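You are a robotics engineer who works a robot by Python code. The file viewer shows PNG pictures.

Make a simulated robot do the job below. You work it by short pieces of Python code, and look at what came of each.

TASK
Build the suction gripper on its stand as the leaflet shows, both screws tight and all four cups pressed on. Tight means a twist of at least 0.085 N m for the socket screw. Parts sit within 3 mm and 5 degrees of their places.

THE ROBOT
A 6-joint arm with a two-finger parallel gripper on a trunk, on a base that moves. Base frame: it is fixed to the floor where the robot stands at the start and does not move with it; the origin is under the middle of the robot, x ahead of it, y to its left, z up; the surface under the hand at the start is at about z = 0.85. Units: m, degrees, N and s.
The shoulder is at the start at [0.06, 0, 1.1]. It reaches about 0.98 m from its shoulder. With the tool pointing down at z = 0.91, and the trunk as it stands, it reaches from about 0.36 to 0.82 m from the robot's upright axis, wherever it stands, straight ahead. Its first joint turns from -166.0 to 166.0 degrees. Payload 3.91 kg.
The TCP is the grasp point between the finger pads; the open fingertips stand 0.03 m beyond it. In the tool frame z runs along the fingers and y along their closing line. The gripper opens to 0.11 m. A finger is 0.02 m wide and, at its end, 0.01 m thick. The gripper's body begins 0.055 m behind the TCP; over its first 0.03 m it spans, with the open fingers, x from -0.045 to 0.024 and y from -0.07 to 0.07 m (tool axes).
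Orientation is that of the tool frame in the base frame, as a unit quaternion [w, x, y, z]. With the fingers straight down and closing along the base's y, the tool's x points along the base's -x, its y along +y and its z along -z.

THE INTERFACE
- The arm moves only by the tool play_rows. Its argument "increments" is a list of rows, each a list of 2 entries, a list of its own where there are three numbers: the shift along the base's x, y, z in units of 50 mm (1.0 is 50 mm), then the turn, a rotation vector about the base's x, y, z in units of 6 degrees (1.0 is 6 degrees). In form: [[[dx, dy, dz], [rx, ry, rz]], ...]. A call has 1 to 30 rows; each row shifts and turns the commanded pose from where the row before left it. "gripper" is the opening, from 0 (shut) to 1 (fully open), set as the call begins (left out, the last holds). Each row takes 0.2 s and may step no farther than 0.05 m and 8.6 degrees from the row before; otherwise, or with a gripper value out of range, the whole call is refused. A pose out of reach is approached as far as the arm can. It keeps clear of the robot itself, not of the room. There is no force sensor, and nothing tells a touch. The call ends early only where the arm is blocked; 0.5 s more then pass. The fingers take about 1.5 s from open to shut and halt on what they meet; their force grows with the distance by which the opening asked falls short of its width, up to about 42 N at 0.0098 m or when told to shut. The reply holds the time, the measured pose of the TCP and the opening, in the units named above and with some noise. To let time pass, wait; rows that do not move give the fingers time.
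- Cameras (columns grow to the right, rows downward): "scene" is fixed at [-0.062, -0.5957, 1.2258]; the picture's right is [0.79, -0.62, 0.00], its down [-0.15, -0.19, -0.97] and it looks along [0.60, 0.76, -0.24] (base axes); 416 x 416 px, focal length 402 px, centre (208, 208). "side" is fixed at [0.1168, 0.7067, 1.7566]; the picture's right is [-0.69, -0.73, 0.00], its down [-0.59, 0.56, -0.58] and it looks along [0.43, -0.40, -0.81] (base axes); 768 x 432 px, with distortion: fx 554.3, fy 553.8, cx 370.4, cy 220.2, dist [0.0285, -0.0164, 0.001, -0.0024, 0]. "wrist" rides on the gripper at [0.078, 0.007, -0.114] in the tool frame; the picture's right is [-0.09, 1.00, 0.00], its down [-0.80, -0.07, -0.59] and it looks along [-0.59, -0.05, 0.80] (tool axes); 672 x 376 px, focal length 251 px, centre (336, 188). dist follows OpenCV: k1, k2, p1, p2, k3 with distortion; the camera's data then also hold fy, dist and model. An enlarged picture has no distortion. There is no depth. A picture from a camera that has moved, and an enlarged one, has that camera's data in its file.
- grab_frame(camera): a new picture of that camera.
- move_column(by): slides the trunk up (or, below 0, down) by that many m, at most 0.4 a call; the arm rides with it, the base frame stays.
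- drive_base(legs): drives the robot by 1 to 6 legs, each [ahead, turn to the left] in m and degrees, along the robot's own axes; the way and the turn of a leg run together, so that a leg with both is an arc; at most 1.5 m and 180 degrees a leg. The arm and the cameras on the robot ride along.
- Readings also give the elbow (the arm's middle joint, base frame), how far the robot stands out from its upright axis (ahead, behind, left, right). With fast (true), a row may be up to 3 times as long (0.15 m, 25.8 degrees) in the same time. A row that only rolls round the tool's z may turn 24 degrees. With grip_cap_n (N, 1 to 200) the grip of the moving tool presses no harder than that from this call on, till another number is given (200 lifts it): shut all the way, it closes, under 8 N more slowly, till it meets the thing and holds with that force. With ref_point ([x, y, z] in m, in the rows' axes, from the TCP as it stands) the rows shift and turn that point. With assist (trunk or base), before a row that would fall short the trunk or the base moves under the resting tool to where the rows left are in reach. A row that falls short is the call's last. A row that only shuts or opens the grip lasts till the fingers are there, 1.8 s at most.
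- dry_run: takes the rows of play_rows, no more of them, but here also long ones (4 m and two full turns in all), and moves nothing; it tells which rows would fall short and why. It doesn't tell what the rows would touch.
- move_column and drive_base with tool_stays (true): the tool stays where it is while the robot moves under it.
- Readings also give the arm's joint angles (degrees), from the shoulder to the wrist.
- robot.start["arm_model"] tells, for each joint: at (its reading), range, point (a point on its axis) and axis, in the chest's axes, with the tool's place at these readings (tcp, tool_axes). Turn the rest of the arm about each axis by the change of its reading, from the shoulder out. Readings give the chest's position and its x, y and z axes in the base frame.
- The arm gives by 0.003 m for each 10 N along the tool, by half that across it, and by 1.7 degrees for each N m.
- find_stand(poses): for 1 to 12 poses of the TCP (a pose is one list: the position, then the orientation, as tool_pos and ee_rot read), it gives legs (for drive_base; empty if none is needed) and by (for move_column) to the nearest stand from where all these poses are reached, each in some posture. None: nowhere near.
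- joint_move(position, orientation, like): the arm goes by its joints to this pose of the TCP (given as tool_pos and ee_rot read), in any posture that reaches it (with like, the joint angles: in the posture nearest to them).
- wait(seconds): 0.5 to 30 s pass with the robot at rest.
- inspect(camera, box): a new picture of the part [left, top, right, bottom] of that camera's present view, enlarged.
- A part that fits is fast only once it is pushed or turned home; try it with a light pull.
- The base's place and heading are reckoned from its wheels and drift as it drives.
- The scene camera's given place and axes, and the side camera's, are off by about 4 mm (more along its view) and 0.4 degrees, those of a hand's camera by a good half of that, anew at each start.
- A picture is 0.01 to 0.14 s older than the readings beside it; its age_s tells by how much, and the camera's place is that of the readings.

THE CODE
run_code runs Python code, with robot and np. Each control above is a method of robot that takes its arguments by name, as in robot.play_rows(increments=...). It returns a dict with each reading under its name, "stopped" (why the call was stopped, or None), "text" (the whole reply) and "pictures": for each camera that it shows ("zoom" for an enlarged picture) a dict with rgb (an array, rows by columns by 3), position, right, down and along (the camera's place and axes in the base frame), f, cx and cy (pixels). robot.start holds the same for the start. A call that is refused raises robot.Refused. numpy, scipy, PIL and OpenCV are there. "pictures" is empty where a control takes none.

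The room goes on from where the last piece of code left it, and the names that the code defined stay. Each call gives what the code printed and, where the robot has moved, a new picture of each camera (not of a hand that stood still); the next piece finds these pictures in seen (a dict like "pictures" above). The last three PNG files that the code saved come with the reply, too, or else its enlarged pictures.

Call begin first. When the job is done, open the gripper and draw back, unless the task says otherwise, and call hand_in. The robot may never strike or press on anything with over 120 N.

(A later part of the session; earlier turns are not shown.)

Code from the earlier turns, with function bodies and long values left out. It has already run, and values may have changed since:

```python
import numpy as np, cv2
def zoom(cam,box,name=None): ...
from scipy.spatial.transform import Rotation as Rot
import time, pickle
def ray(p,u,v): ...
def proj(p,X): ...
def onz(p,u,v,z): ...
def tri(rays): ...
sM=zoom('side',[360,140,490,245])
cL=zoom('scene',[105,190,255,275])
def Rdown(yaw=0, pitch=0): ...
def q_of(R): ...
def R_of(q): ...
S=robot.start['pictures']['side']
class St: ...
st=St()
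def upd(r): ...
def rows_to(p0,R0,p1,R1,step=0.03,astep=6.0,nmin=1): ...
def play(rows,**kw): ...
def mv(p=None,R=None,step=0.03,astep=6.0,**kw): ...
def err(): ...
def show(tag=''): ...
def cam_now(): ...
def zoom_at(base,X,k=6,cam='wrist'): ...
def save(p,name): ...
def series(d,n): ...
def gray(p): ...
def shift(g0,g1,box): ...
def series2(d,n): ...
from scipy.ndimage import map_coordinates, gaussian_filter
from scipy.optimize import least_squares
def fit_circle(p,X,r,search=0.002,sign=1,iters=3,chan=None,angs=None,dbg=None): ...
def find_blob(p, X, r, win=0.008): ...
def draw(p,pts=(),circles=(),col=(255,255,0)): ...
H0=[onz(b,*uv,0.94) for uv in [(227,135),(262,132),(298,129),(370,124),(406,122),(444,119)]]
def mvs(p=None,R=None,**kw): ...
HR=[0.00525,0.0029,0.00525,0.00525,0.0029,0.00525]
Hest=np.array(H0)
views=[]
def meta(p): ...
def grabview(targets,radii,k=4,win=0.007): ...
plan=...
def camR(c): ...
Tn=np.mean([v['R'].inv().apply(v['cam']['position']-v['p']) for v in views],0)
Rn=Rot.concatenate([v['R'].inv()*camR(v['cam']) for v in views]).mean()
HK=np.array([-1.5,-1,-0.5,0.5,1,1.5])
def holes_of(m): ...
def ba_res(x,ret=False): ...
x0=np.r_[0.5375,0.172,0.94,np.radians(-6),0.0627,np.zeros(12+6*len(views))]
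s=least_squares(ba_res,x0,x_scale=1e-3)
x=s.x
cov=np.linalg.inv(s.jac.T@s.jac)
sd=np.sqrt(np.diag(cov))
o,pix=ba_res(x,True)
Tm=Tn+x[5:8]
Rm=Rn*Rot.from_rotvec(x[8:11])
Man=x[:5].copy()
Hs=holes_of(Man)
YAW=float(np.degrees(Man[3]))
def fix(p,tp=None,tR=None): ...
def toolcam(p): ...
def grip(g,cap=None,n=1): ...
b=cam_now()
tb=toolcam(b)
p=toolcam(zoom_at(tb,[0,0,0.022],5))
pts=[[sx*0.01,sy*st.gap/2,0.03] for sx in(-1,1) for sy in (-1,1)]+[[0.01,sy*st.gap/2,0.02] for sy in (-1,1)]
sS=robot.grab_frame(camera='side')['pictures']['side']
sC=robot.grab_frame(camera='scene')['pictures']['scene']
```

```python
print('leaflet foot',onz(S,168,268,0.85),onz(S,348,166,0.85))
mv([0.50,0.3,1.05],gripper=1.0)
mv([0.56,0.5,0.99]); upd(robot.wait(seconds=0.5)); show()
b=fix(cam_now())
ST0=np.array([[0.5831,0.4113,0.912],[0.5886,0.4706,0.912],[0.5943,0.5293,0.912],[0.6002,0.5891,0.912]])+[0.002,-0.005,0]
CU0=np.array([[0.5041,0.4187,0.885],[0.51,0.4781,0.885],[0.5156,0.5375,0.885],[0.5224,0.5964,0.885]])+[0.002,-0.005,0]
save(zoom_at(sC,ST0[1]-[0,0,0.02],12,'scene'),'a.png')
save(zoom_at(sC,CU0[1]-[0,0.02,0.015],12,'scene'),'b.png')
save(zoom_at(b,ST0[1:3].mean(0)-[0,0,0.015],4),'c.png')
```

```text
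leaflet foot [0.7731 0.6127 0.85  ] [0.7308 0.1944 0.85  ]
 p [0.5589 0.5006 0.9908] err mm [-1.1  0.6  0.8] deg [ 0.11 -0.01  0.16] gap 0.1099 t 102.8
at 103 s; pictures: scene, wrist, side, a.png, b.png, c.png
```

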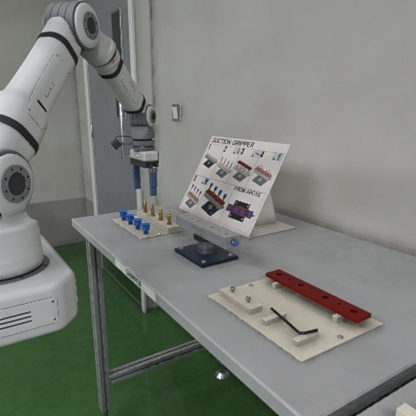

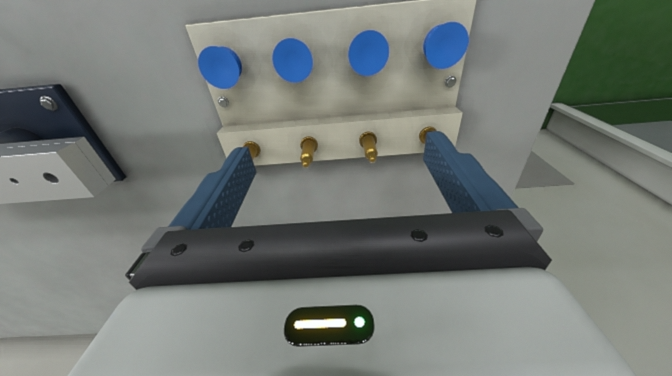

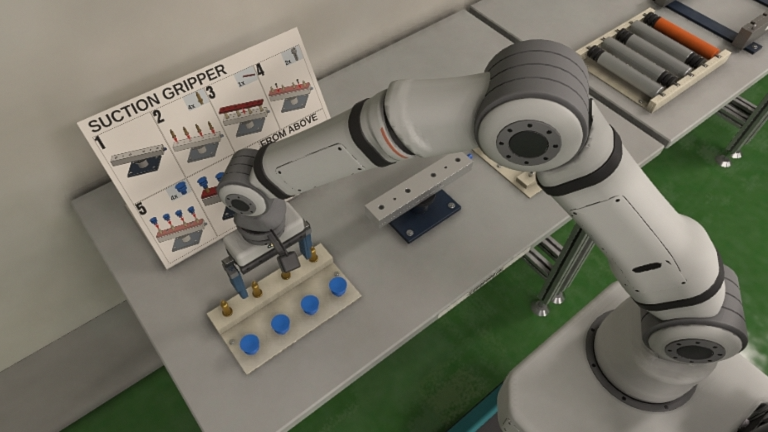

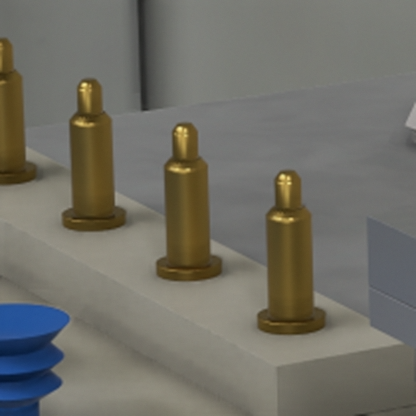

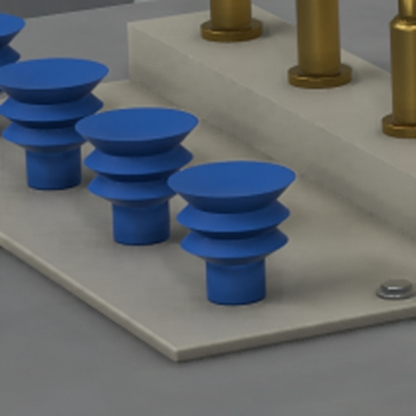

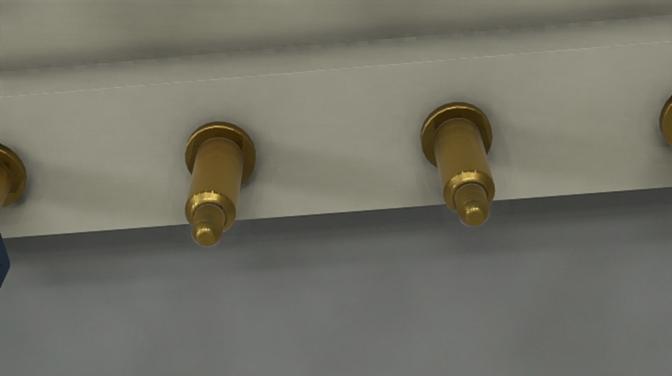

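```python
TH=np.radians(np.arange(0,360,2)); NV=np.stack([np.cos(TH),np.sin(TH)],1)
CA=np.radians(np.arange(0,360,10))
def ring(r,z): return np.stack([r*np.cos(CA),r*np.sin(CA),np.full(len(CA),z)],1)
def revolve(parts): return [np.vstack([ring(r,z) for r,z in pr]) for pr in parts]
def sdist(p,parts,q):
    qn=q@NV.T
    return np.min([(qn-(proj(p,P)@NV.T).max(0)).max(1) for P in parts],0)
def chan(p,kind):
    a=p['rgb'].astype(np.float32)+4; s_=a.sum(2)
    if kind=='brass': return (a[...,0]-a[...,2])/(a[...,0]+a[...,2]),0.27
    if kind=='blue': return (a[...,2]-a[...,0])/(a[...,0]+a[...,2]),0.30
    if kind=='red': return (a[...,0]-a[...,1])/(a[...,0]+a[...,1]),0.30
def contour(p,kind,thr=None,c=None):
    if c is None:
        c,t=chan(p,kind)
    if thr is not None: t=thr
    c=cv2.resize(gaussian_filter(c,0.7),None,fx=3,fy=3,interpolation=cv2.INTER_LINEAR)
    cs,_=cv2.findContours((c>t).astype(np.uint8),cv2.RETR_EXTERNAL,cv2.CHAIN_APPROX_NONE)
    cs=[k[:,0] for k in cs if len(k)>100]
    if not cs: return np.zeros((0,2))
    q=(np.vstack(cs)[::6]+0.5)/3
    H,W=p['rgb'].shape[:2]
    return q[(q[:,0]>2)&(q[:,1]>2)&(q[:,0]<W-2)&(q[:,1]<H-2)]
def outline(p,parts,im=None,col=(255,255,0)):
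    im=p['rgb'].copy() if im is None else im
    H,W=im.shape[:2]; m=np.zeros((H*2,W*2),np.uint8)
    for P in parts:
        cv2.fillConvexPoly(m,cv2.convexHull(np.round((proj(p,P)*2-.5)).astype(np.int32)),255)
    cs,_=cv2.findContours(m,cv2.RETR_LIST,cv2.CHAIN_APPROX_NONE)
    for c in cs:
        for u,v in c[::5,0]: im[v//2,u//2]=col
    return im
LV=[]
def shots(targets,k=5):
    upd(robot.wait(seconds=0.5))
    b=fix(cam_now()); out=[]
    for X in targets:
        u,v=proj(b,X)
        if 20<u<650 and 15<v<200:
            p=zoom_at(b,X,k); out.append({**p,**{k_:b[k_] for k_ in('position','right','down','along','tp','tR')}})
        else: out.append(None)
    return out
for P,yaw,pit in [([0.60,0.47,0.98],0,0),([0.61,0.53,0.98],0,0),([0.55,0.50,0.97],0,15),([0.58,0.50,0.99],60,0),([0.58,0.49,0.99],-60,0),([0.53,0.46,0.97],0,0),([0.54,0.55,0.97],0,0)]:
    mv(P,Rdown(YAW+yaw,pit),astep=8)
    LV.append(shots(list(ST0-[0,0,0.02])+list(CU0-[0,0,0.01]),4)); show(); print([o is not None for o in LV[-1]])
def montage(ims,nc=2,sc=1.0):
    ims=[cv2.resize(i,None,fx=sc,fy=sc,interpolation=cv2.INTER_AREA) if sc!=1 else i for i in ims]
    h=max(i.shape[0] for i in ims);w=max(i.shape[1] for i in ims); nr=-(-len(ims)//nc)
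    M=np.zeros((h*nr,w*nc,3),np.uint8)
    for k,i in enumerate(ims): M[k//nc*h:k//nc*h+i.shape[0],k%nc*w:k%nc*w+i.shape[1]]=i
    return M
ims=[]
for v in LV[:5]+[LV[5][4:]]:
    p=v[1]; im=p['rgb'].copy()
    for u,w in contour(p,'brass' if len(v)==8 else 'blue'): im[int(w),int(u)]=(255,0,255)
    ims.append(im)
save(montage(ims,2),'a.png')
```

```text
p [0.5984 0.4694 0.9812] err mm [-1.6 -0.6  1.2] deg [ 0.11 -0.01  0.16] gap 0.1099 t 104.1
[True, True, True, True, False, False, False, False]
 p [0.6095 0.5277 0.9802] err mm [-0.5 -2.3  0.2] deg [ 0.11 -0.01  0.16] gap 0.1099 t 105.6
[True, True, True, True, False, False, False, False]
 p [0.5503 0.4994 0.9713] err mm [ 0.3 -0.6  1.3] deg [ 0.09 -0.31  0.  ] gap 0.1099 t 107.1
[True, True, True, True, True, True, True, True]
 p [0.5779 0.4993 0.9911] err mm [-2.1 -0.7  1.1] deg [0.   0.   0.12] gap 0.1099 t 109.6
[True, True, True, True, False, True, True, True]
 p [0.5785 0.4889 0.9915] err mm [-1.5 -1.1  1.5] deg [-0.1   0.06  0.2 ] gap 0.1099 t 113.4
[True, True, True, False, True, True, True, False]
 p [0.5305 0.4585 0.9702] err mm [ 0.5 -1.5  0.2] deg [ 0.34 -0.02 -0.07] gap 0.1099 t 115.9
[True, True, True, True, True, True, True, True]
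 p [0.5394 0.5511 0.9696] err mm [-0.6  1.1 -0.4] deg [ 0.34 -0.02 -0.07] gap 0.1099 t 117.7
[True, True, True, True, True, True, True, True]
at 118 s; pictures: scene, wrist, side, a.png
```

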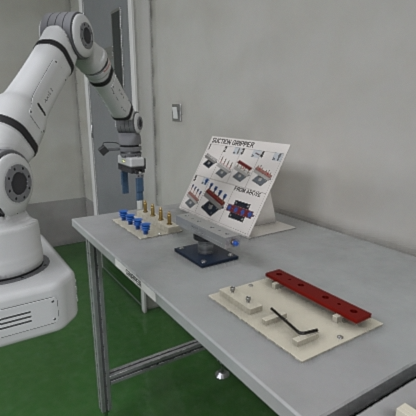

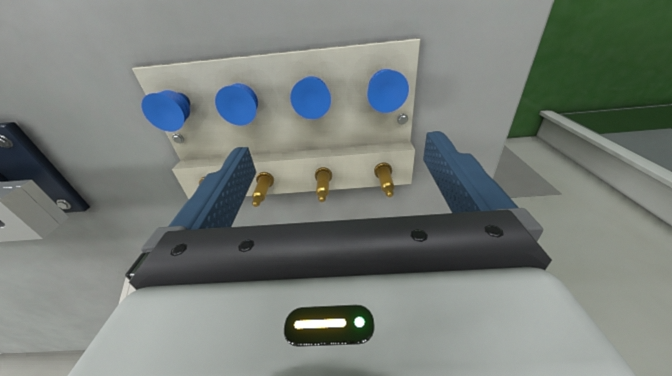

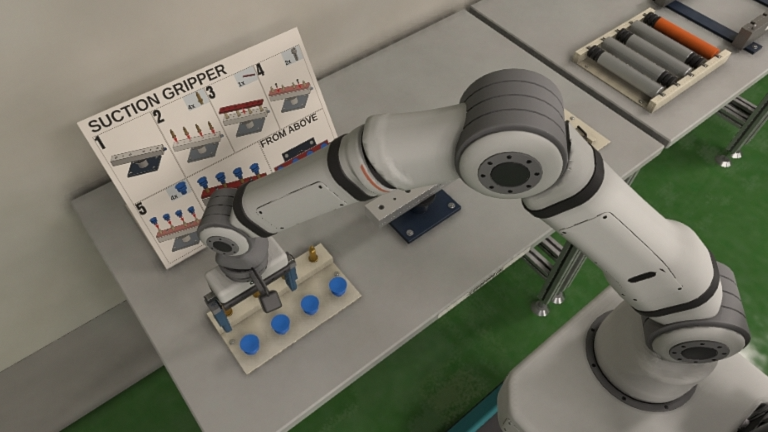

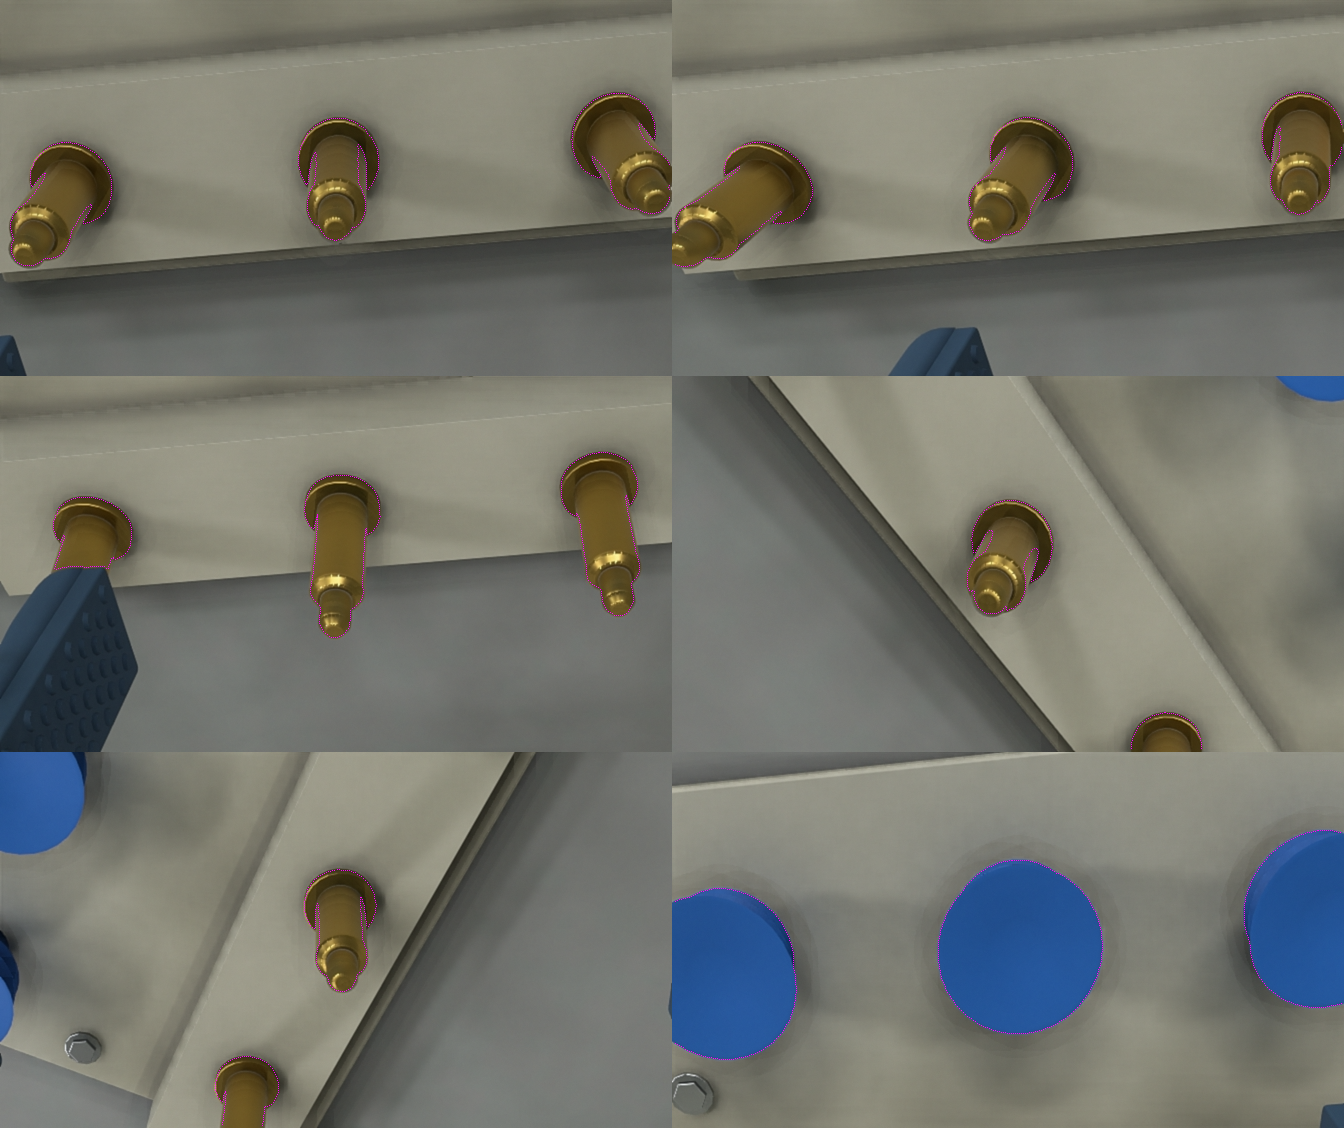

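```python
def stem_parts(d=(9,3,6,30,3.5,41)):
    rc,hc,rb,hb,rn,hn=np.array(d)/1000
    return revolve([[(rc,0),(rc,hc)],[(rb,hc),(rb,hb-0.0015),(rb-0.0015,hb)],[(rn,hb),(rn,hn-0.003),(rn-0.0006,hn-0.0012),(rn-0.002,hn)]])
def cup_parts(d=(16,30,13.7,21.5,13.6,7.4)):
    rt,ht,rb,h2,h1,rn=np.array(d)/1000
    return revolve([[(rn,0),(rn,0.012)],[(0.008,h1-0.004),(rb,h1),(0.009,h1+0.004)],[(0.009,h2-0.004),(rb,h2),(0.009,h2+0.004)],[(0.009,ht-0.006),(rt,ht)]])
STb=ST0.copy(); STb[:,2]=0.871; CUb=CU0.copy(); CUb[:,2]=0.854
data=[]
for vi,v in enumerate(LV):
    for j,p in enumerate(v):
        if p is None: continue
        q=contour(p,'brass',0.22) if j<4 else contour(p,'blue',0.27)
        parts=[P+(STb[j] if j<4 else CUb[j-4]) for P in (stem_parts() if j<4 else cup_parts())]
        if len(q)==0: continue
        q=q[np.abs(sdist(p,parts,q))<30][::3]
        if len(q)>20: data.append((vi,j,p,q))
def resL(x):
    out=[]; sp=stem_parts(x[18:24]); cp=cup_parts(x[24:30]); off=x[30:].reshape(-1,3)
    for vi,j,p,q in data:
        X=np.r_[x[2*j:2*j+2],x[16 if j<4 else 17]]/1000-off[vi]/1000
        out.append(sdist(p,[P+X for P in (sp if j<4 else cp)],q))
    out.append(off.ravel()/0.45*1); out.append((x[18:24]-[9,3,6,30,3.5,41])/1.0); out.append((x[24:30]-[16,30,13.7,21.5,13.6,7.4])/0.3)
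    return np.concatenate(out)
x0=np.r_[np.vstack([STb,CUb])[:,:2].ravel()*1000,871,854,9,3,6,30,3.5,41,16,30,13.7,21.5,13.6,7.4,np.zeros(3*len(LV))]
t0=time.time()
s=least_squares(resL,x0,loss='soft_l1',f_scale=2,max_nfev=12)
s=least_squares(resL,s.x,loss='cauchy',f_scale=1,max_nfev=15)
x=s.x; print(time.time()-t0,np.median(np.abs(s.fun)))
print(x[:16].reshape(-1,2),x[16:18],x[18:24],x[24:30],x[30:].reshape(-1,3),sep='\n')
STb=np.c_[x[:8].reshape(-1,2),np.full(4,x[16])]/1000; CUb=np.c_[x[8:16].reshape(-1,2),np.full(4,x[17])]/1000
SD=x[18:24].copy(); CD=x[24:30].copy()
ims=[outline(p,[P+(STb[j] if j<4 else CUb[j-4])-x[30:].reshape(-1,3)[vi]/1000 for P in (stem_parts(SD) if j<4 else cup_parts(CD))]) for vi,j,p,q in data if (vi,j) in [(2,1),(4,1),(1,0),(2,4),(6,4),(4,5)]]
save(montage(ims,2),'a.png')
```

```text
13.992203950881958 0.2674727965799093
[[585.2536 406.2494]
 [591.6611 465.8941]
 [598.0787 525.5994]
 [604.4852 585.2713]
 [505.6613 414.8395]
 [512.0872 474.4372]
 [518.4846 534.1023]
 [524.9251 593.8303]]
[871.1268 854.8578]
[ 8.8391  2.6784  5.6369 31.3877  3.2683 41.3792]
[15.9284 30.151  13.4284 21.5098 13.7726  7.5895]
[[ 0.3028  0.2627  0.1747]
 [ 0.0043  0.349   0.0018]
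 [-0.1521 -0.3257  0.1992]
 [-0.6615  0.4665 -0.8227]
 [ 0.0993 -0.1583  0.3022]
 [ 0.0726 -0.2229 -0.3524]
 [-0.0326 -0.1116 -0.1307]]
at 118 s; pictures: a.png
```

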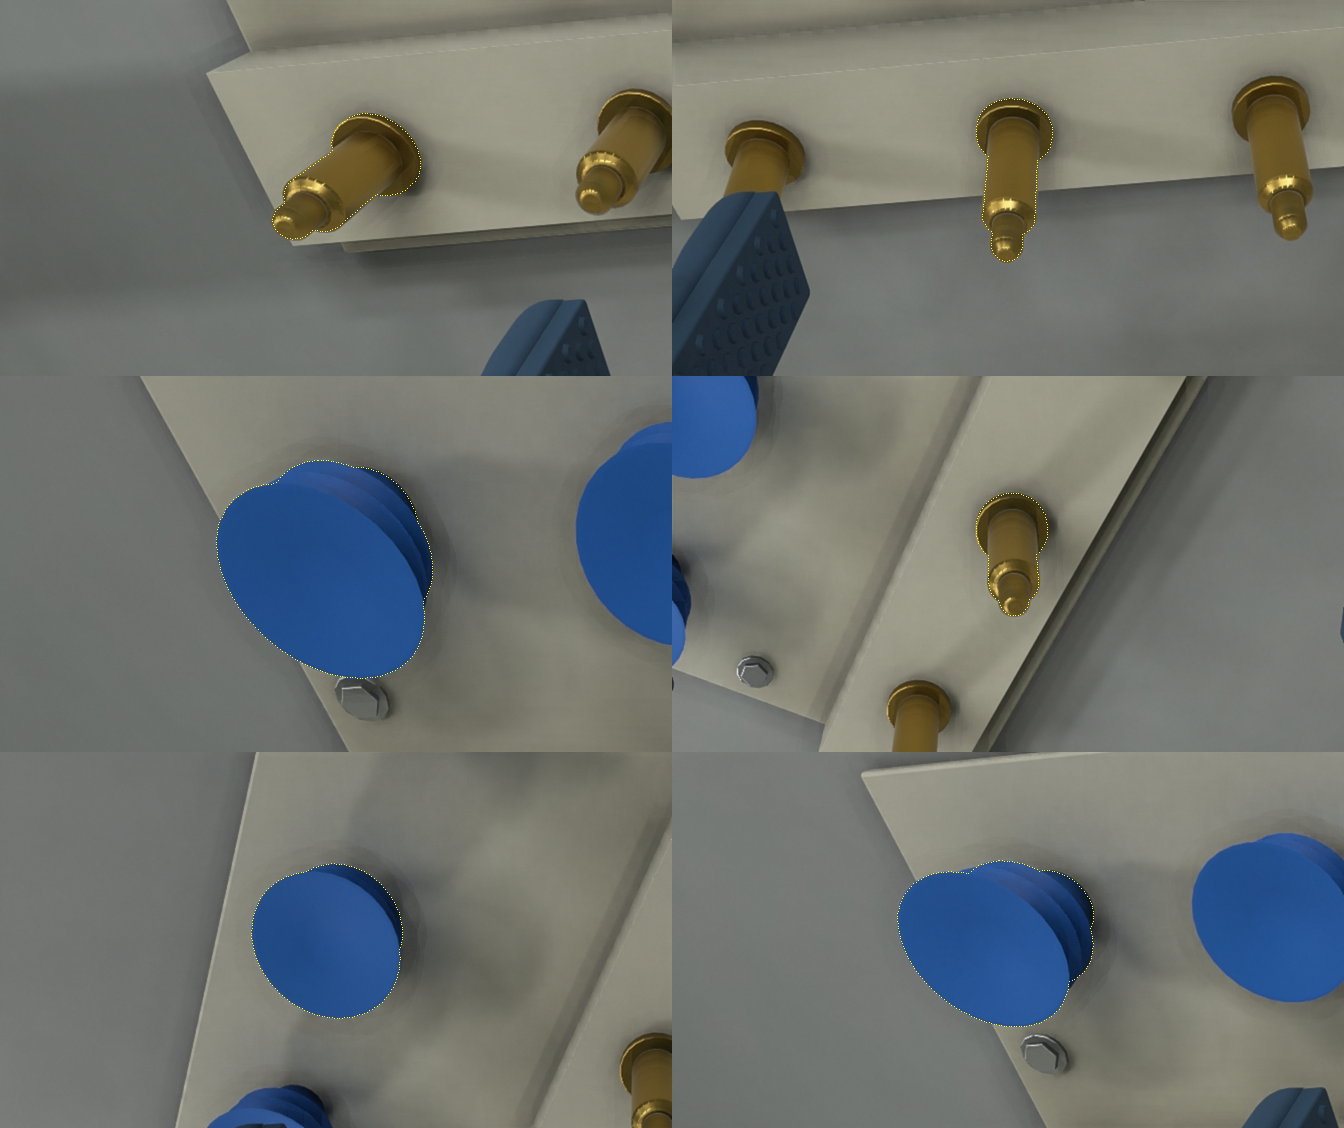

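```python
mv([0.50,0.40,1.04],Rdown(YAW)); mv([0.50,-0.02,1.04])
PL0=np.array([0.5380,-0.2525,0.875])+[0.001,-0.005,0]
Pest=holes_of(np.r_[0.548,-0.162,0.875,Man[3],0.064])
PR=[0.0065,0.0033,0.0065,0.0065,0.0033,0.0065]
SC0=np.array([[0.4331,-0.0507,0.875],[0.4275,-0.1005,0.875]])+[0.002,-0.005,0]
KEY0=np.array([[0.4426,-0.1455,0.867],[0.4182,-0.2324,0.867],[0.4484,-0.2437,0.867]])+[0.002,-0.005,0]
mv([0.45,-0.08,0.94]); o=shots(list(SC0),6); show()
save(montage([o[0]['rgb'],o[1]['rgb']]),'a.png')
RV=[o]
mv([0.46,-0.2,0.95]); o=shots([KEY0[0],KEY0[1:].mean(0)],4); show()
save(montage([o[0]['rgb'],o[1]['rgb']]),'b.png')
KV=[o]
save(montage([zoom_at(sC,SC0.mean(0),12,'scene')['rgb'],zoom_at(sC,KEY0.mean(0),7,'scene')['rgb']]),'c.png')
```

```text
p [ 0.451  -0.0824  0.9405] err mm [ 1.  -2.4  0.5] deg [ 0.23 -0.01 -0.19] gap 0.1099 t 124.5
 p [ 0.4579 -0.201   0.9516] err mm [-2.1 -1.   1.6] deg [ 0.34 -0.13 -0.19] gap 0.1099 t 126.4
at 126 s; pictures: scene, wrist, side, a.png, b.png, c.png
```

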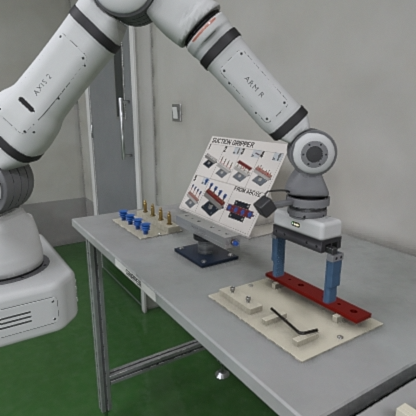

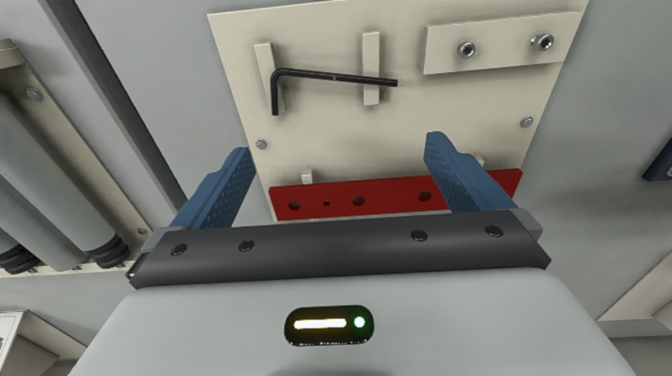

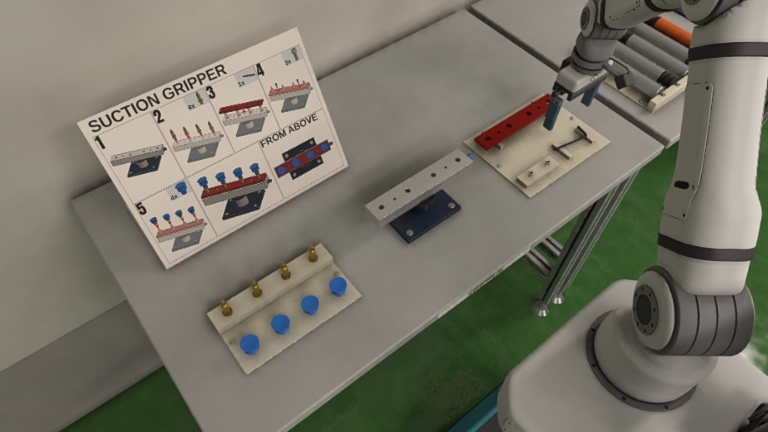

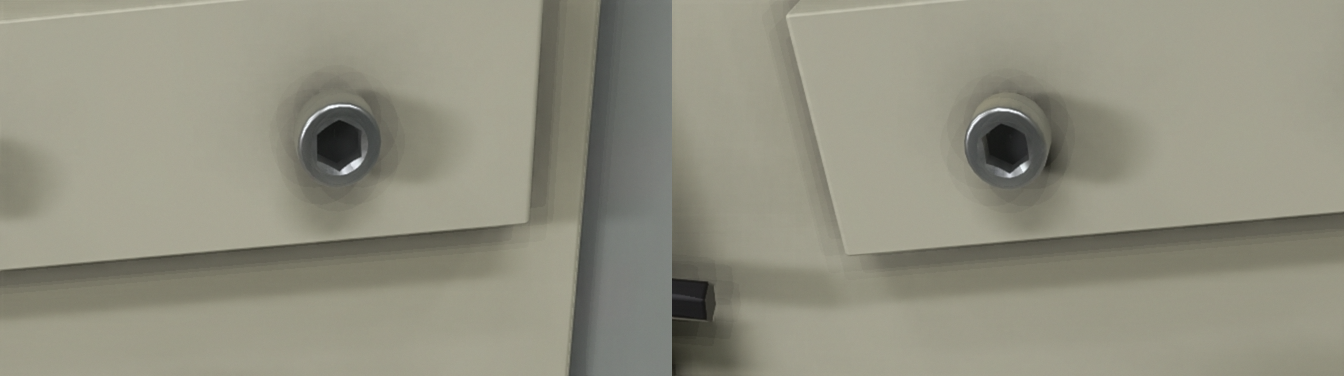

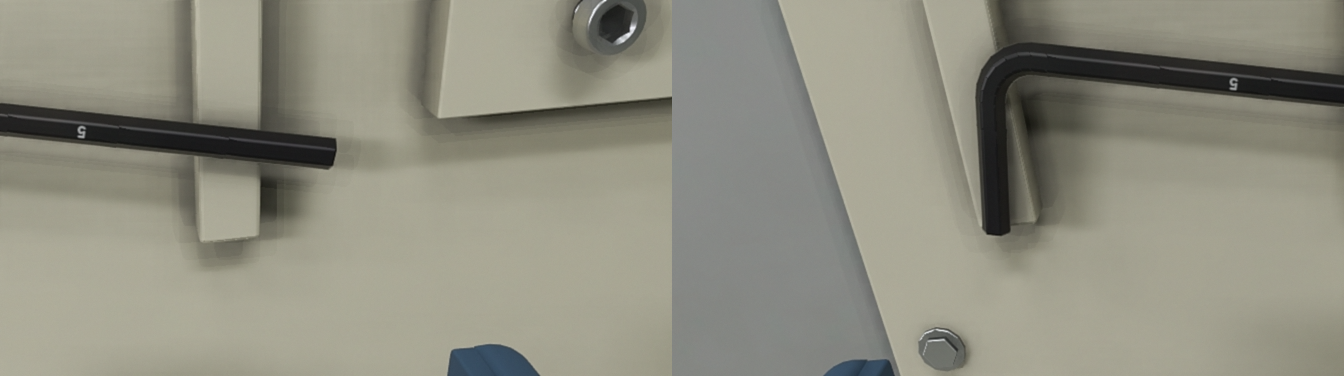

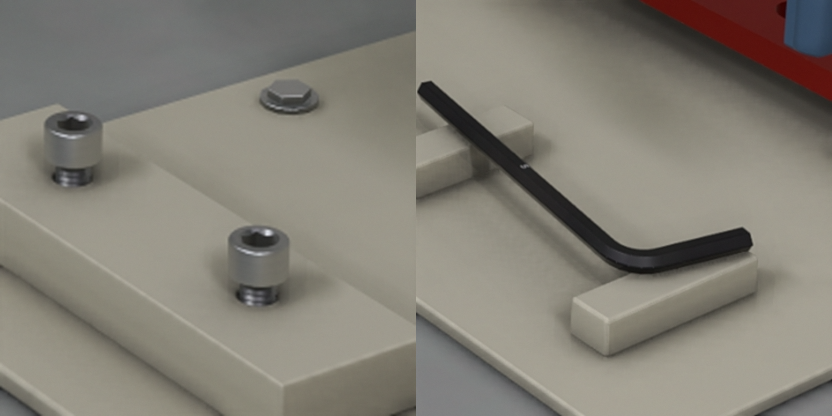

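```python
for P,yaw,pit in [([0.43,-0.2,0.95],-60,0),([0.44,-0.2,0.95],60,0),([0.42,-0.2,0.94],0,15)]:
    mv(P,Rdown(YAW+yaw,pit),astep=8); KV.append(shots([KEY0[0],KEY0[1:].mean(0)],4)); show()
for P,yaw,pit in [([0.41,-0.08,0.94],0,15),([0.44,-0.09,0.95],-50,0),([0.44,-0.08,0.96],50,0)]:
    mv(P,Rdown(YAW+yaw,pit),astep=8); RV.append(shots(list(SC0),6)); show()
pviews=[]
for P,yaw,pit in [([0.57,-0.16,0.96],0,0),([0.56,-0.2,0.95],0,0),([0.56,-0.12,0.95],0,0),([0.55,-0.16,0.97],60,0),([0.55,-0.16,0.97],-60,0)]:
    mv(P,Rdown(YAW+yaw,pit),astep=8); pviews.append(shots(list(Pest),4)); show()
mv([0.50,-0.16,1.05],Rdown(YAW))
ims=[p['rgb'] for v in KV[1:] for p in v if p is not None]
save(montage(ims,2,0.8),'a.png')
ims=[p['rgb'][88:288,236:436] for v in RV for p in v if p is not None]
save(montage(ims,4,1.5),'b.png')
ims=[draw(v[2],circles=list(zip(Pest,PR))) for v in pviews[:4]]
save(montage(ims,2,0.8),'c.png')
```

```text
p [ 0.4283 -0.2006  0.9508] err mm [-1.7 -0.6  0.8] deg [ 0.   -0.41  0.04] gap 0.1099 t 128.8
 p [ 0.4402 -0.201   0.9495] err mm [ 0.2 -1.  -0.5] deg [ 0.46  0.11 -0.14] gap 0.1099 t 132.7
 p [ 0.4185 -0.2028  0.9397] err mm [-1.5 -2.8 -0.3] deg [0.12 0.15 0.  ] gap 0.1099 t 135.2
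 p [ 0.4079 -0.0805  0.9392] err mm [-2.1 -0.5 -0.8] deg [ 0.01  0.15 -0.01] gap 0.1099 t 137.2
 p [ 0.4403 -0.0914  0.95  ] err mm [ 0.3 -1.4  0. ] deg [ 0.15 -0.21  0.06] gap 0.1099 t 139.5
 p [ 0.4389 -0.0806  0.9599] err mm [-1.1 -0.6 -0.1] deg [ 0.    0.   -0.09] gap 0.1099 t 143.0
 p [ 0.5688 -0.1602  0.9604] err mm [-1.2 -0.2  0.4] deg [-0.11  0.01 -0.19] gap 0.1099 t 145.3
 p [ 0.5585 -0.2009  0.9497] err mm [-1.5 -0.9 -0.3] deg [ 0.    0.   -0.19] gap 0.1099 t 146.6
 p [ 0.5583 -0.1215  0.9523] err mm [-1.7 -1.5  2.3] deg [ 0.    0.   -0.19] gap 0.1099 t 148.1
 p [ 0.5493 -0.1595  0.9704] err mm [-0.7  0.5  0.4] deg [0.25 0.26 0.01] gap 0.1099 t 150.5
 p [ 0.5499 -0.1598  0.9707] err mm [-0.1  0.2  0.7] deg [ 0.    0.   -0.06] gap 0.1099 t 154.4
at 157 s; pictures: scene, wrist, side, a.png, b.png, c.png
```

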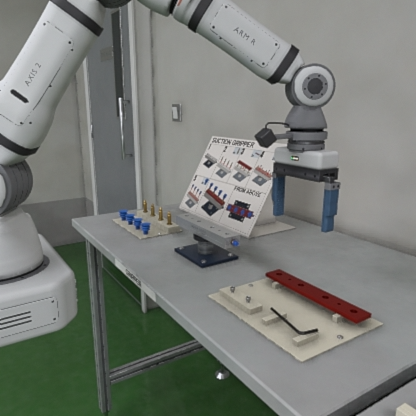

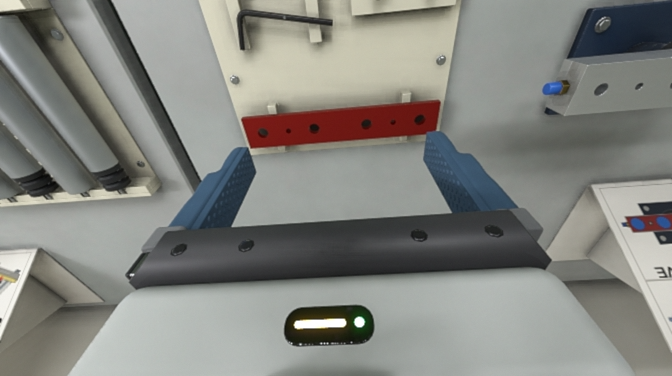

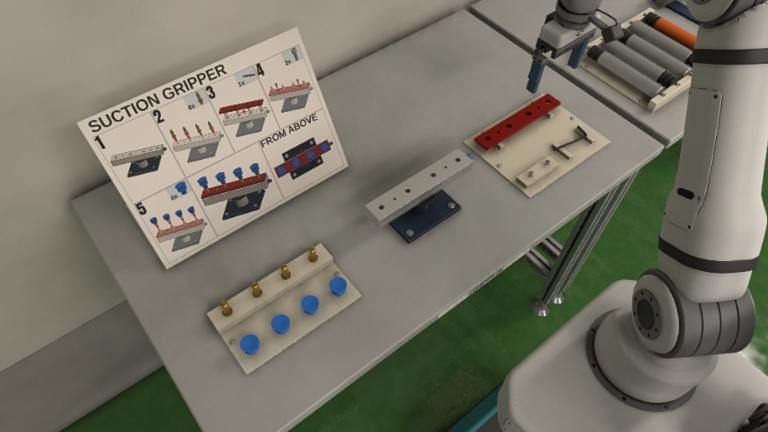

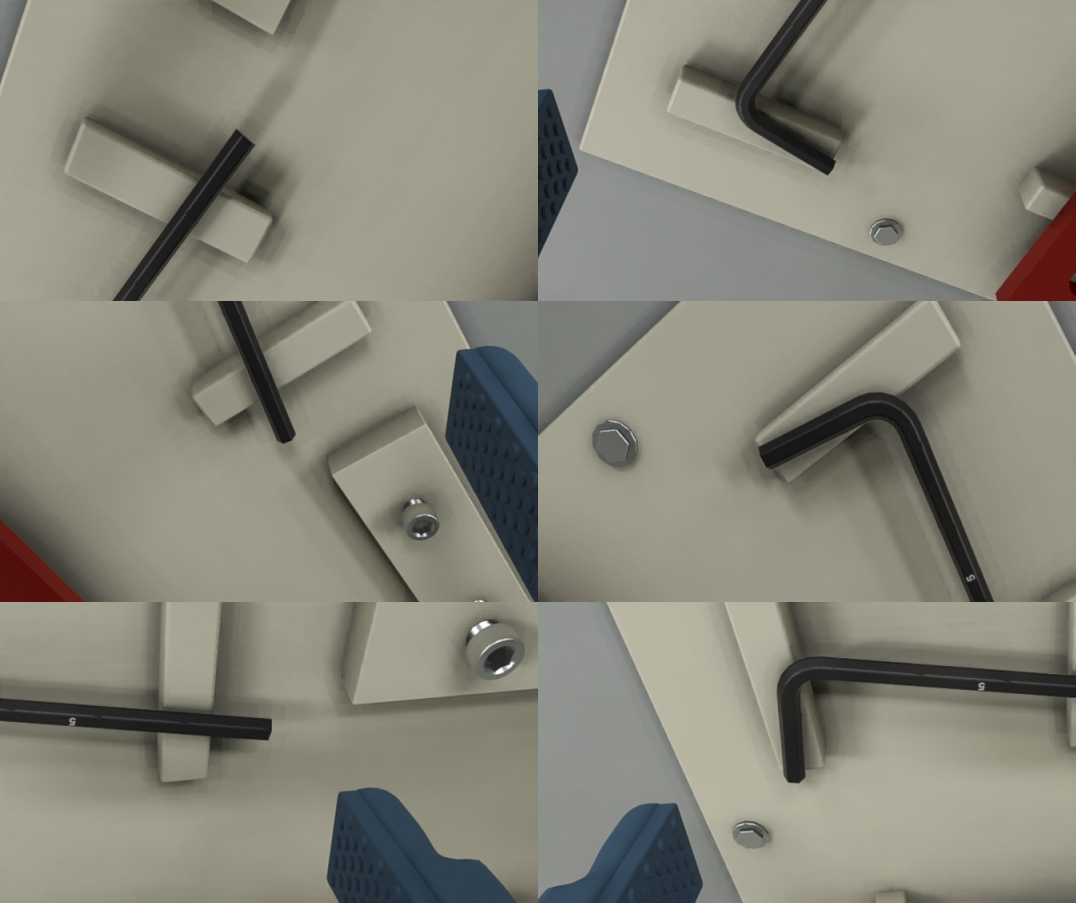

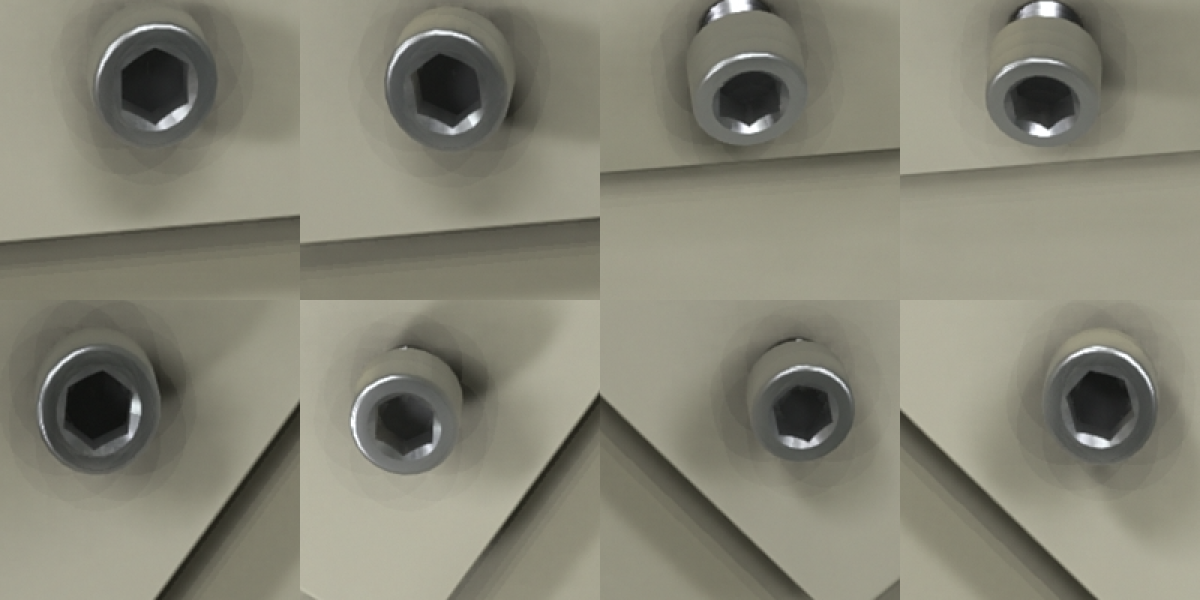

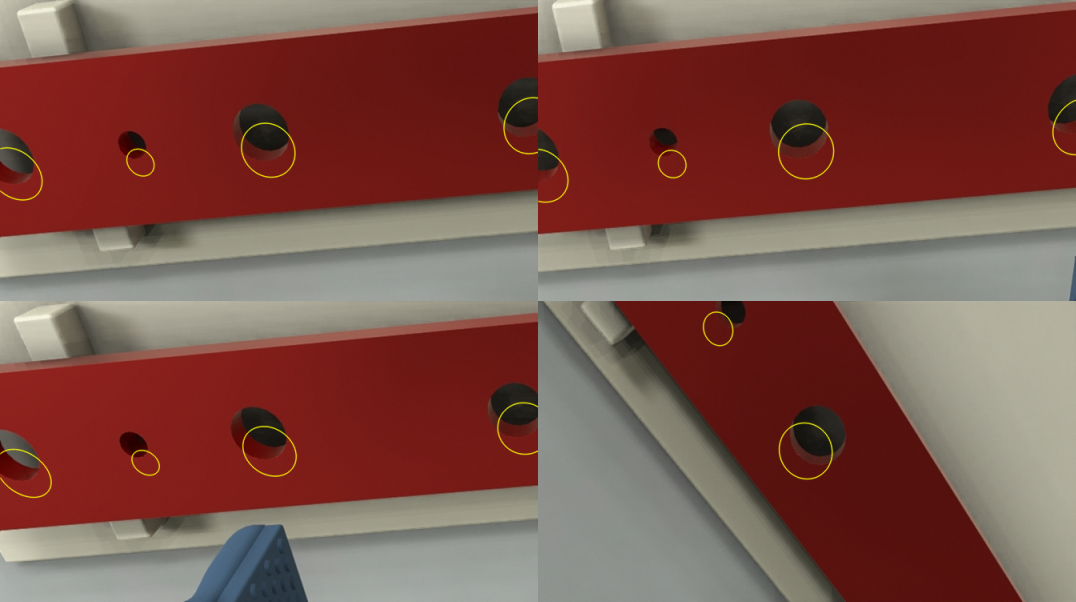

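```python
cl=[[(155,87),(146,89)],[(149,100),(141,102)],[(98,109),(103,124)],[(205,114),(200,105)]]
SC=[]
for j in range(2):
    X,e=tri([ray(RV[i][j],236+cl[i][j][0]/1.5,88+cl[i][j][1]/1.5) for i in range(4)]); print('screw top',X,e); SC.append(X)
SC=np.array(SC)
def box(l,w,h,c,yaw):
    P=np.array([[sx*w/2,sy*l/2,-sz*h] for sx in(-1,1) for sy in(-1,1) for sz in (0,1)])
    return Rot.from_euler('z',yaw,degrees=True).apply(P)+c
pd_=[]
for vi,v in enumerate(pviews):
    for j in (0,2,5):
        if v[j] is not None: pd_.append((vi,v[j],contour(v[j],'red',0.12)[::4]))
def resP(x):
    off=x[7:].reshape(-1,3)
    return np.concatenate([sdist(p,[box(x[4]/1000,x[5]/1000,x[6]/1000,(x[:3]-off[vi])/1000,x[3])],q) for vi,p,q in pd_]+[off.ravel()/0.3])
TH=np.radians(np.arange(0,360,0.5)); NV=np.stack([np.cos(TH),np.sin(TH)],1)
def sdist(p,parts,q):
    out=[]
    for P in parts:
        uv=proj(p,P); h=uv[cv2.convexHull(uv.astype(np.float32),returnPoints=False)[:,0]]
        e=np.roll(h,-1,0)-h; n=np.stack([e[:,1],-e[:,0]],1); n/=np.linalg.norm(n,axis=1,keepdims=True)+1e-12
        c=(n*h).sum(1)
        if (n@h.mean(0)-c).mean()>0: n=-n;c=-c
        out.append((q@n.T-c).max(1))
    return np.min(out,0)
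s=least_squares(resP,np.r_[545,-163,875,YAW,236,40,8,np.zeros(15)],loss='soft_l1',f_scale=2)
s=least_squares(resP,s.x,loss='cauchy',f_scale=1); x=s.x; print(x[:7],x[7:].reshape(-1,3),np.median(abs(s.fun)))
PLx=x[:7].copy()
Pest=holes_of(np.r_[x[:3]/1000,np.radians(x[3]),0.064])
ims=[]
for vi,p,q in pd_[:6]:
    o=x[7:].reshape(-1,3)[vi]/1000
    pp=dict(p); pp['rgb']=draw(p,circles=list(zip(Pest-o,PR)))
    ims.append(outline(pp,[box(x[4]/1000,x[5]/1000,x[6]/1000,x[:3]/1000-o,x[3])]))
save(montage(ims,2),'a.png')
```

```text
screw top [ 0.4295 -0.0549  0.8756] [np.float64(0.48), np.float64(0.53), np.float64(0.27), np.float64(0.5)]
screw top [ 0.4242 -0.1048  0.8753] [np.float64(0.37), np.float64(0.34), np.float64(0.28), np.float64(0.34)]
[ 544.2257 -162.5561  872.9231   -6.1304  237.7083   40.2635    8.331 ] [[-0.0738  0.1175  0.0391]
 [ 0.8231 -0.0524 -0.0521]
 [ 0.3376  0.8716  0.0931]
 [-0.0262 -1.0341  1.1341]
 [-0.3094 -0.0663 -0.3672]] 0.21388686949210722
at 157 s; pictures: a.png
```

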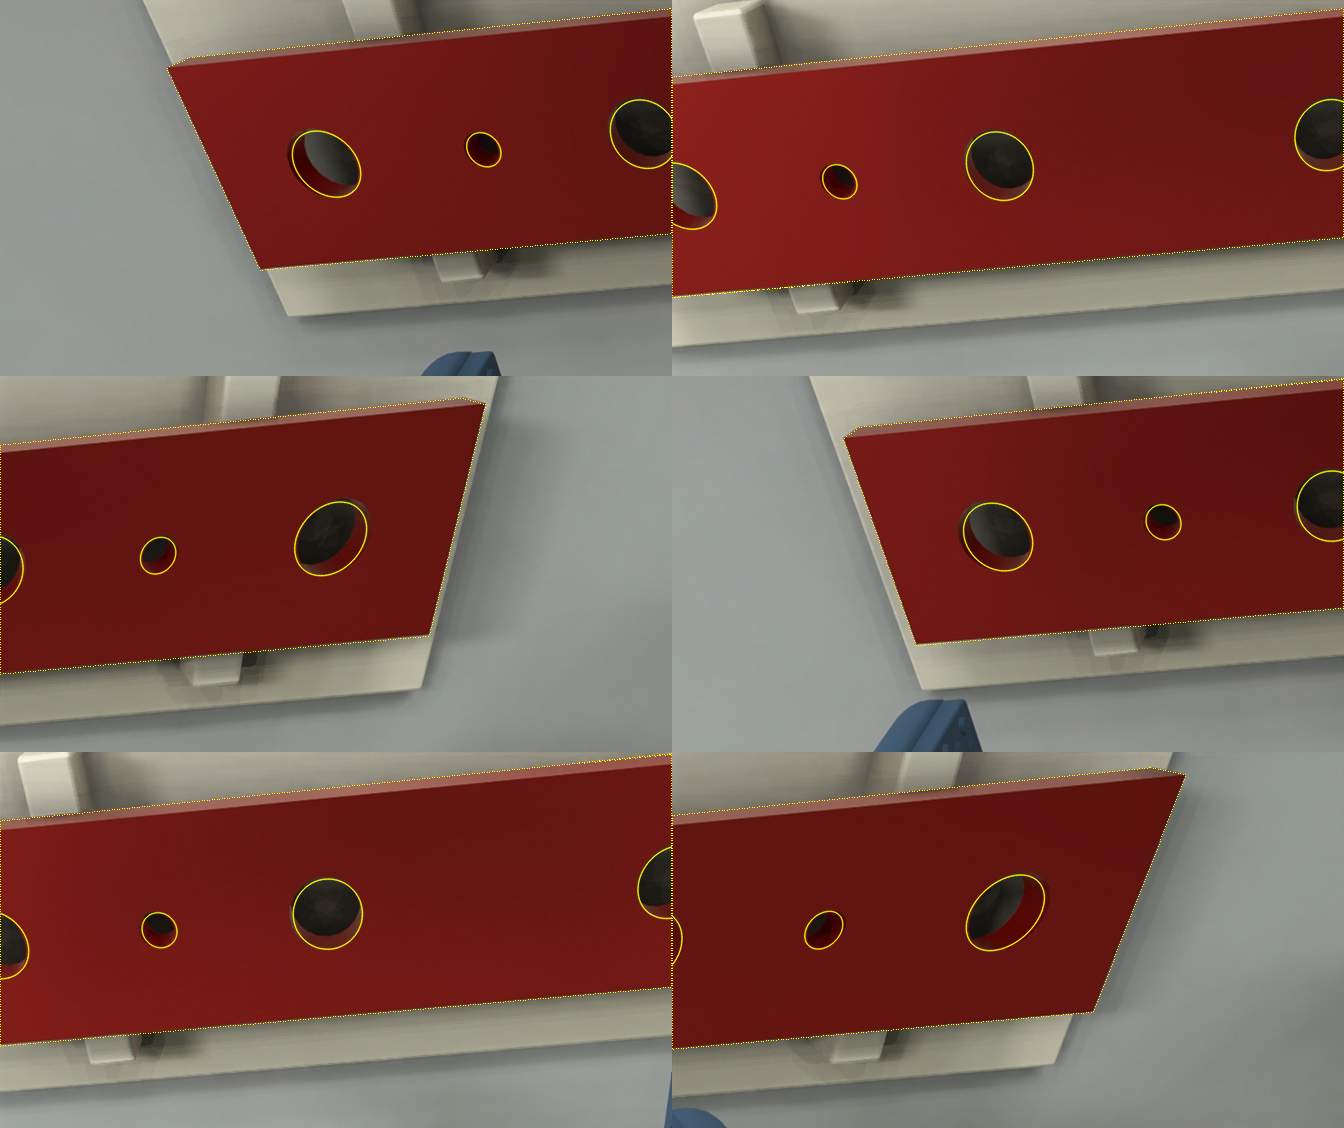

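```python
s=least_squares(lambda y:resP(np.r_[y[:4],236,y[4:]]),np.delete(PLx.tolist()+[0]*15,4),loss='cauchy',f_scale=1); PLx=np.r_[s.x[:4],236,s.x[4:6]]; print(PLx)
Pest=holes_of(np.r_[PLx[:3]/1000,np.radians(PLx[3]),0.064])
Man[4]=0.064; Man[2]=0.9353; Hs=holes_of(Man)
def adj(p,d):
    R=Rot.from_rotvec(np.radians(d[3:6])); q=dict(p)
    q.update(position=p['position']+d[:3]/1000,right=R.apply(p['right']),down=R.apply(p['down']),along=R.apply(p['along'])); return q
FC={}; ims=[]
for nm,base in (('side',sS),('scene',sC)):
    zM=zoom_at(base,Hs.mean(0),5 if nm=='side' else 6,nm); zL=zoom_at(base,(STb.mean(0)+CUb.mean(0))/2+[0,0,0.015],3 if nm=='side' else 5,nm); zP=zoom_at(base,Pest.mean(0),5 if nm=='side' else 3.5,nm)
    if nm=='side':
        m0=[ray(sM,*a) for a in [(519,82),(418,144),(313,210),(202,278)]]
    else: m0=[ray(cL,*a) for a in [(339,211),(297,193),(257,175),(227,161)]]
    uvM=np.array([proj(zM,o+d) for o,d in m0])
    qs=contour(zL,'brass',0.27); qc=contour(zL,'blue',0.27); qp=contour(zP,'red',0.15)[::3]
    sp=[P+X for X in STb for P in stem_parts(SD)]; cp=[P+X for X in CUb for P in cup_parts(CD)]; pp=[box(.236,.040,.008,PLx[:3]/1000,PLx[3])]
    def f(d,w=1):
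        return np.concatenate([((proj(adj(zM,d),Hs[[0,2,3,5]])-uvM)).ravel(),w*sdist(adj(zL,d),sp,qs),w*sdist(adj(zL,d),cp,qc),w*sdist(adj(zP,d),pp,qp),d[:3]/8,d[3:]/0.6])
    d=least_squares(lambda d:f(d,0),np.zeros(6)).x
    d=least_squares(f,d,loss='soft_l1').x; d=least_squares(f,d,loss='cauchy',f_scale=0.7).x
    # refine the manifold holes
    zz=adj(zM,d); Xs=[fit_circle(zz,Hs[j],0.0053,0.0015)[0] for j in (0,2,3,5)]
    uvM=proj(zz,np.array(Xs))
    def g(d):
        a=f(d); return np.r_[np.tile(a[:8],25),a[8:]]
    d=least_squares(g,d,loss='cauchy',f_scale=0.7).x
    print(nm,d,'hole px',f(d)[:8].round(2),'median',np.median(abs(f(d))))
    FC[nm]=d
    ims+=[draw(adj(zM,d),circles=list(zip(Hs,HR))),outline(adj(zL,d),sp+cp),outline(adj(zP,d),pp)]
save(montage(ims[:3],2),'a.png'); save(montage(ims[3:],3),'b.png')
sSa=adj(sS,FC['side']); sCa=adj(sC,FC['scene'])
def fz(nm,X,k=6):
    return adj(zoom_at(sSa if nm=='side' else sCa,X,k,nm),FC[nm])
```

```text
[ 543.8704 -162.5402  874.3226   -6.1305  236.       39.9757    8.2633]
side [-0.6436 -2.2981 -0.2351  0.2075  0.0865 -0.341 ] hole px [-0.   -0.02 -0.03 -0.01  0.03  0.1   0.26  0.33] median 0.38373584638162583
scene [-7.1887 -1.9795  1.4321 -0.0587  0.1898 -0.5847] hole px [ 0.06  0.2  -0.33  0.18  0.06 -0.02 -0.16  0.02] median 0.5908581114567255
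at 157 s; pictures: a.png, b.png
```

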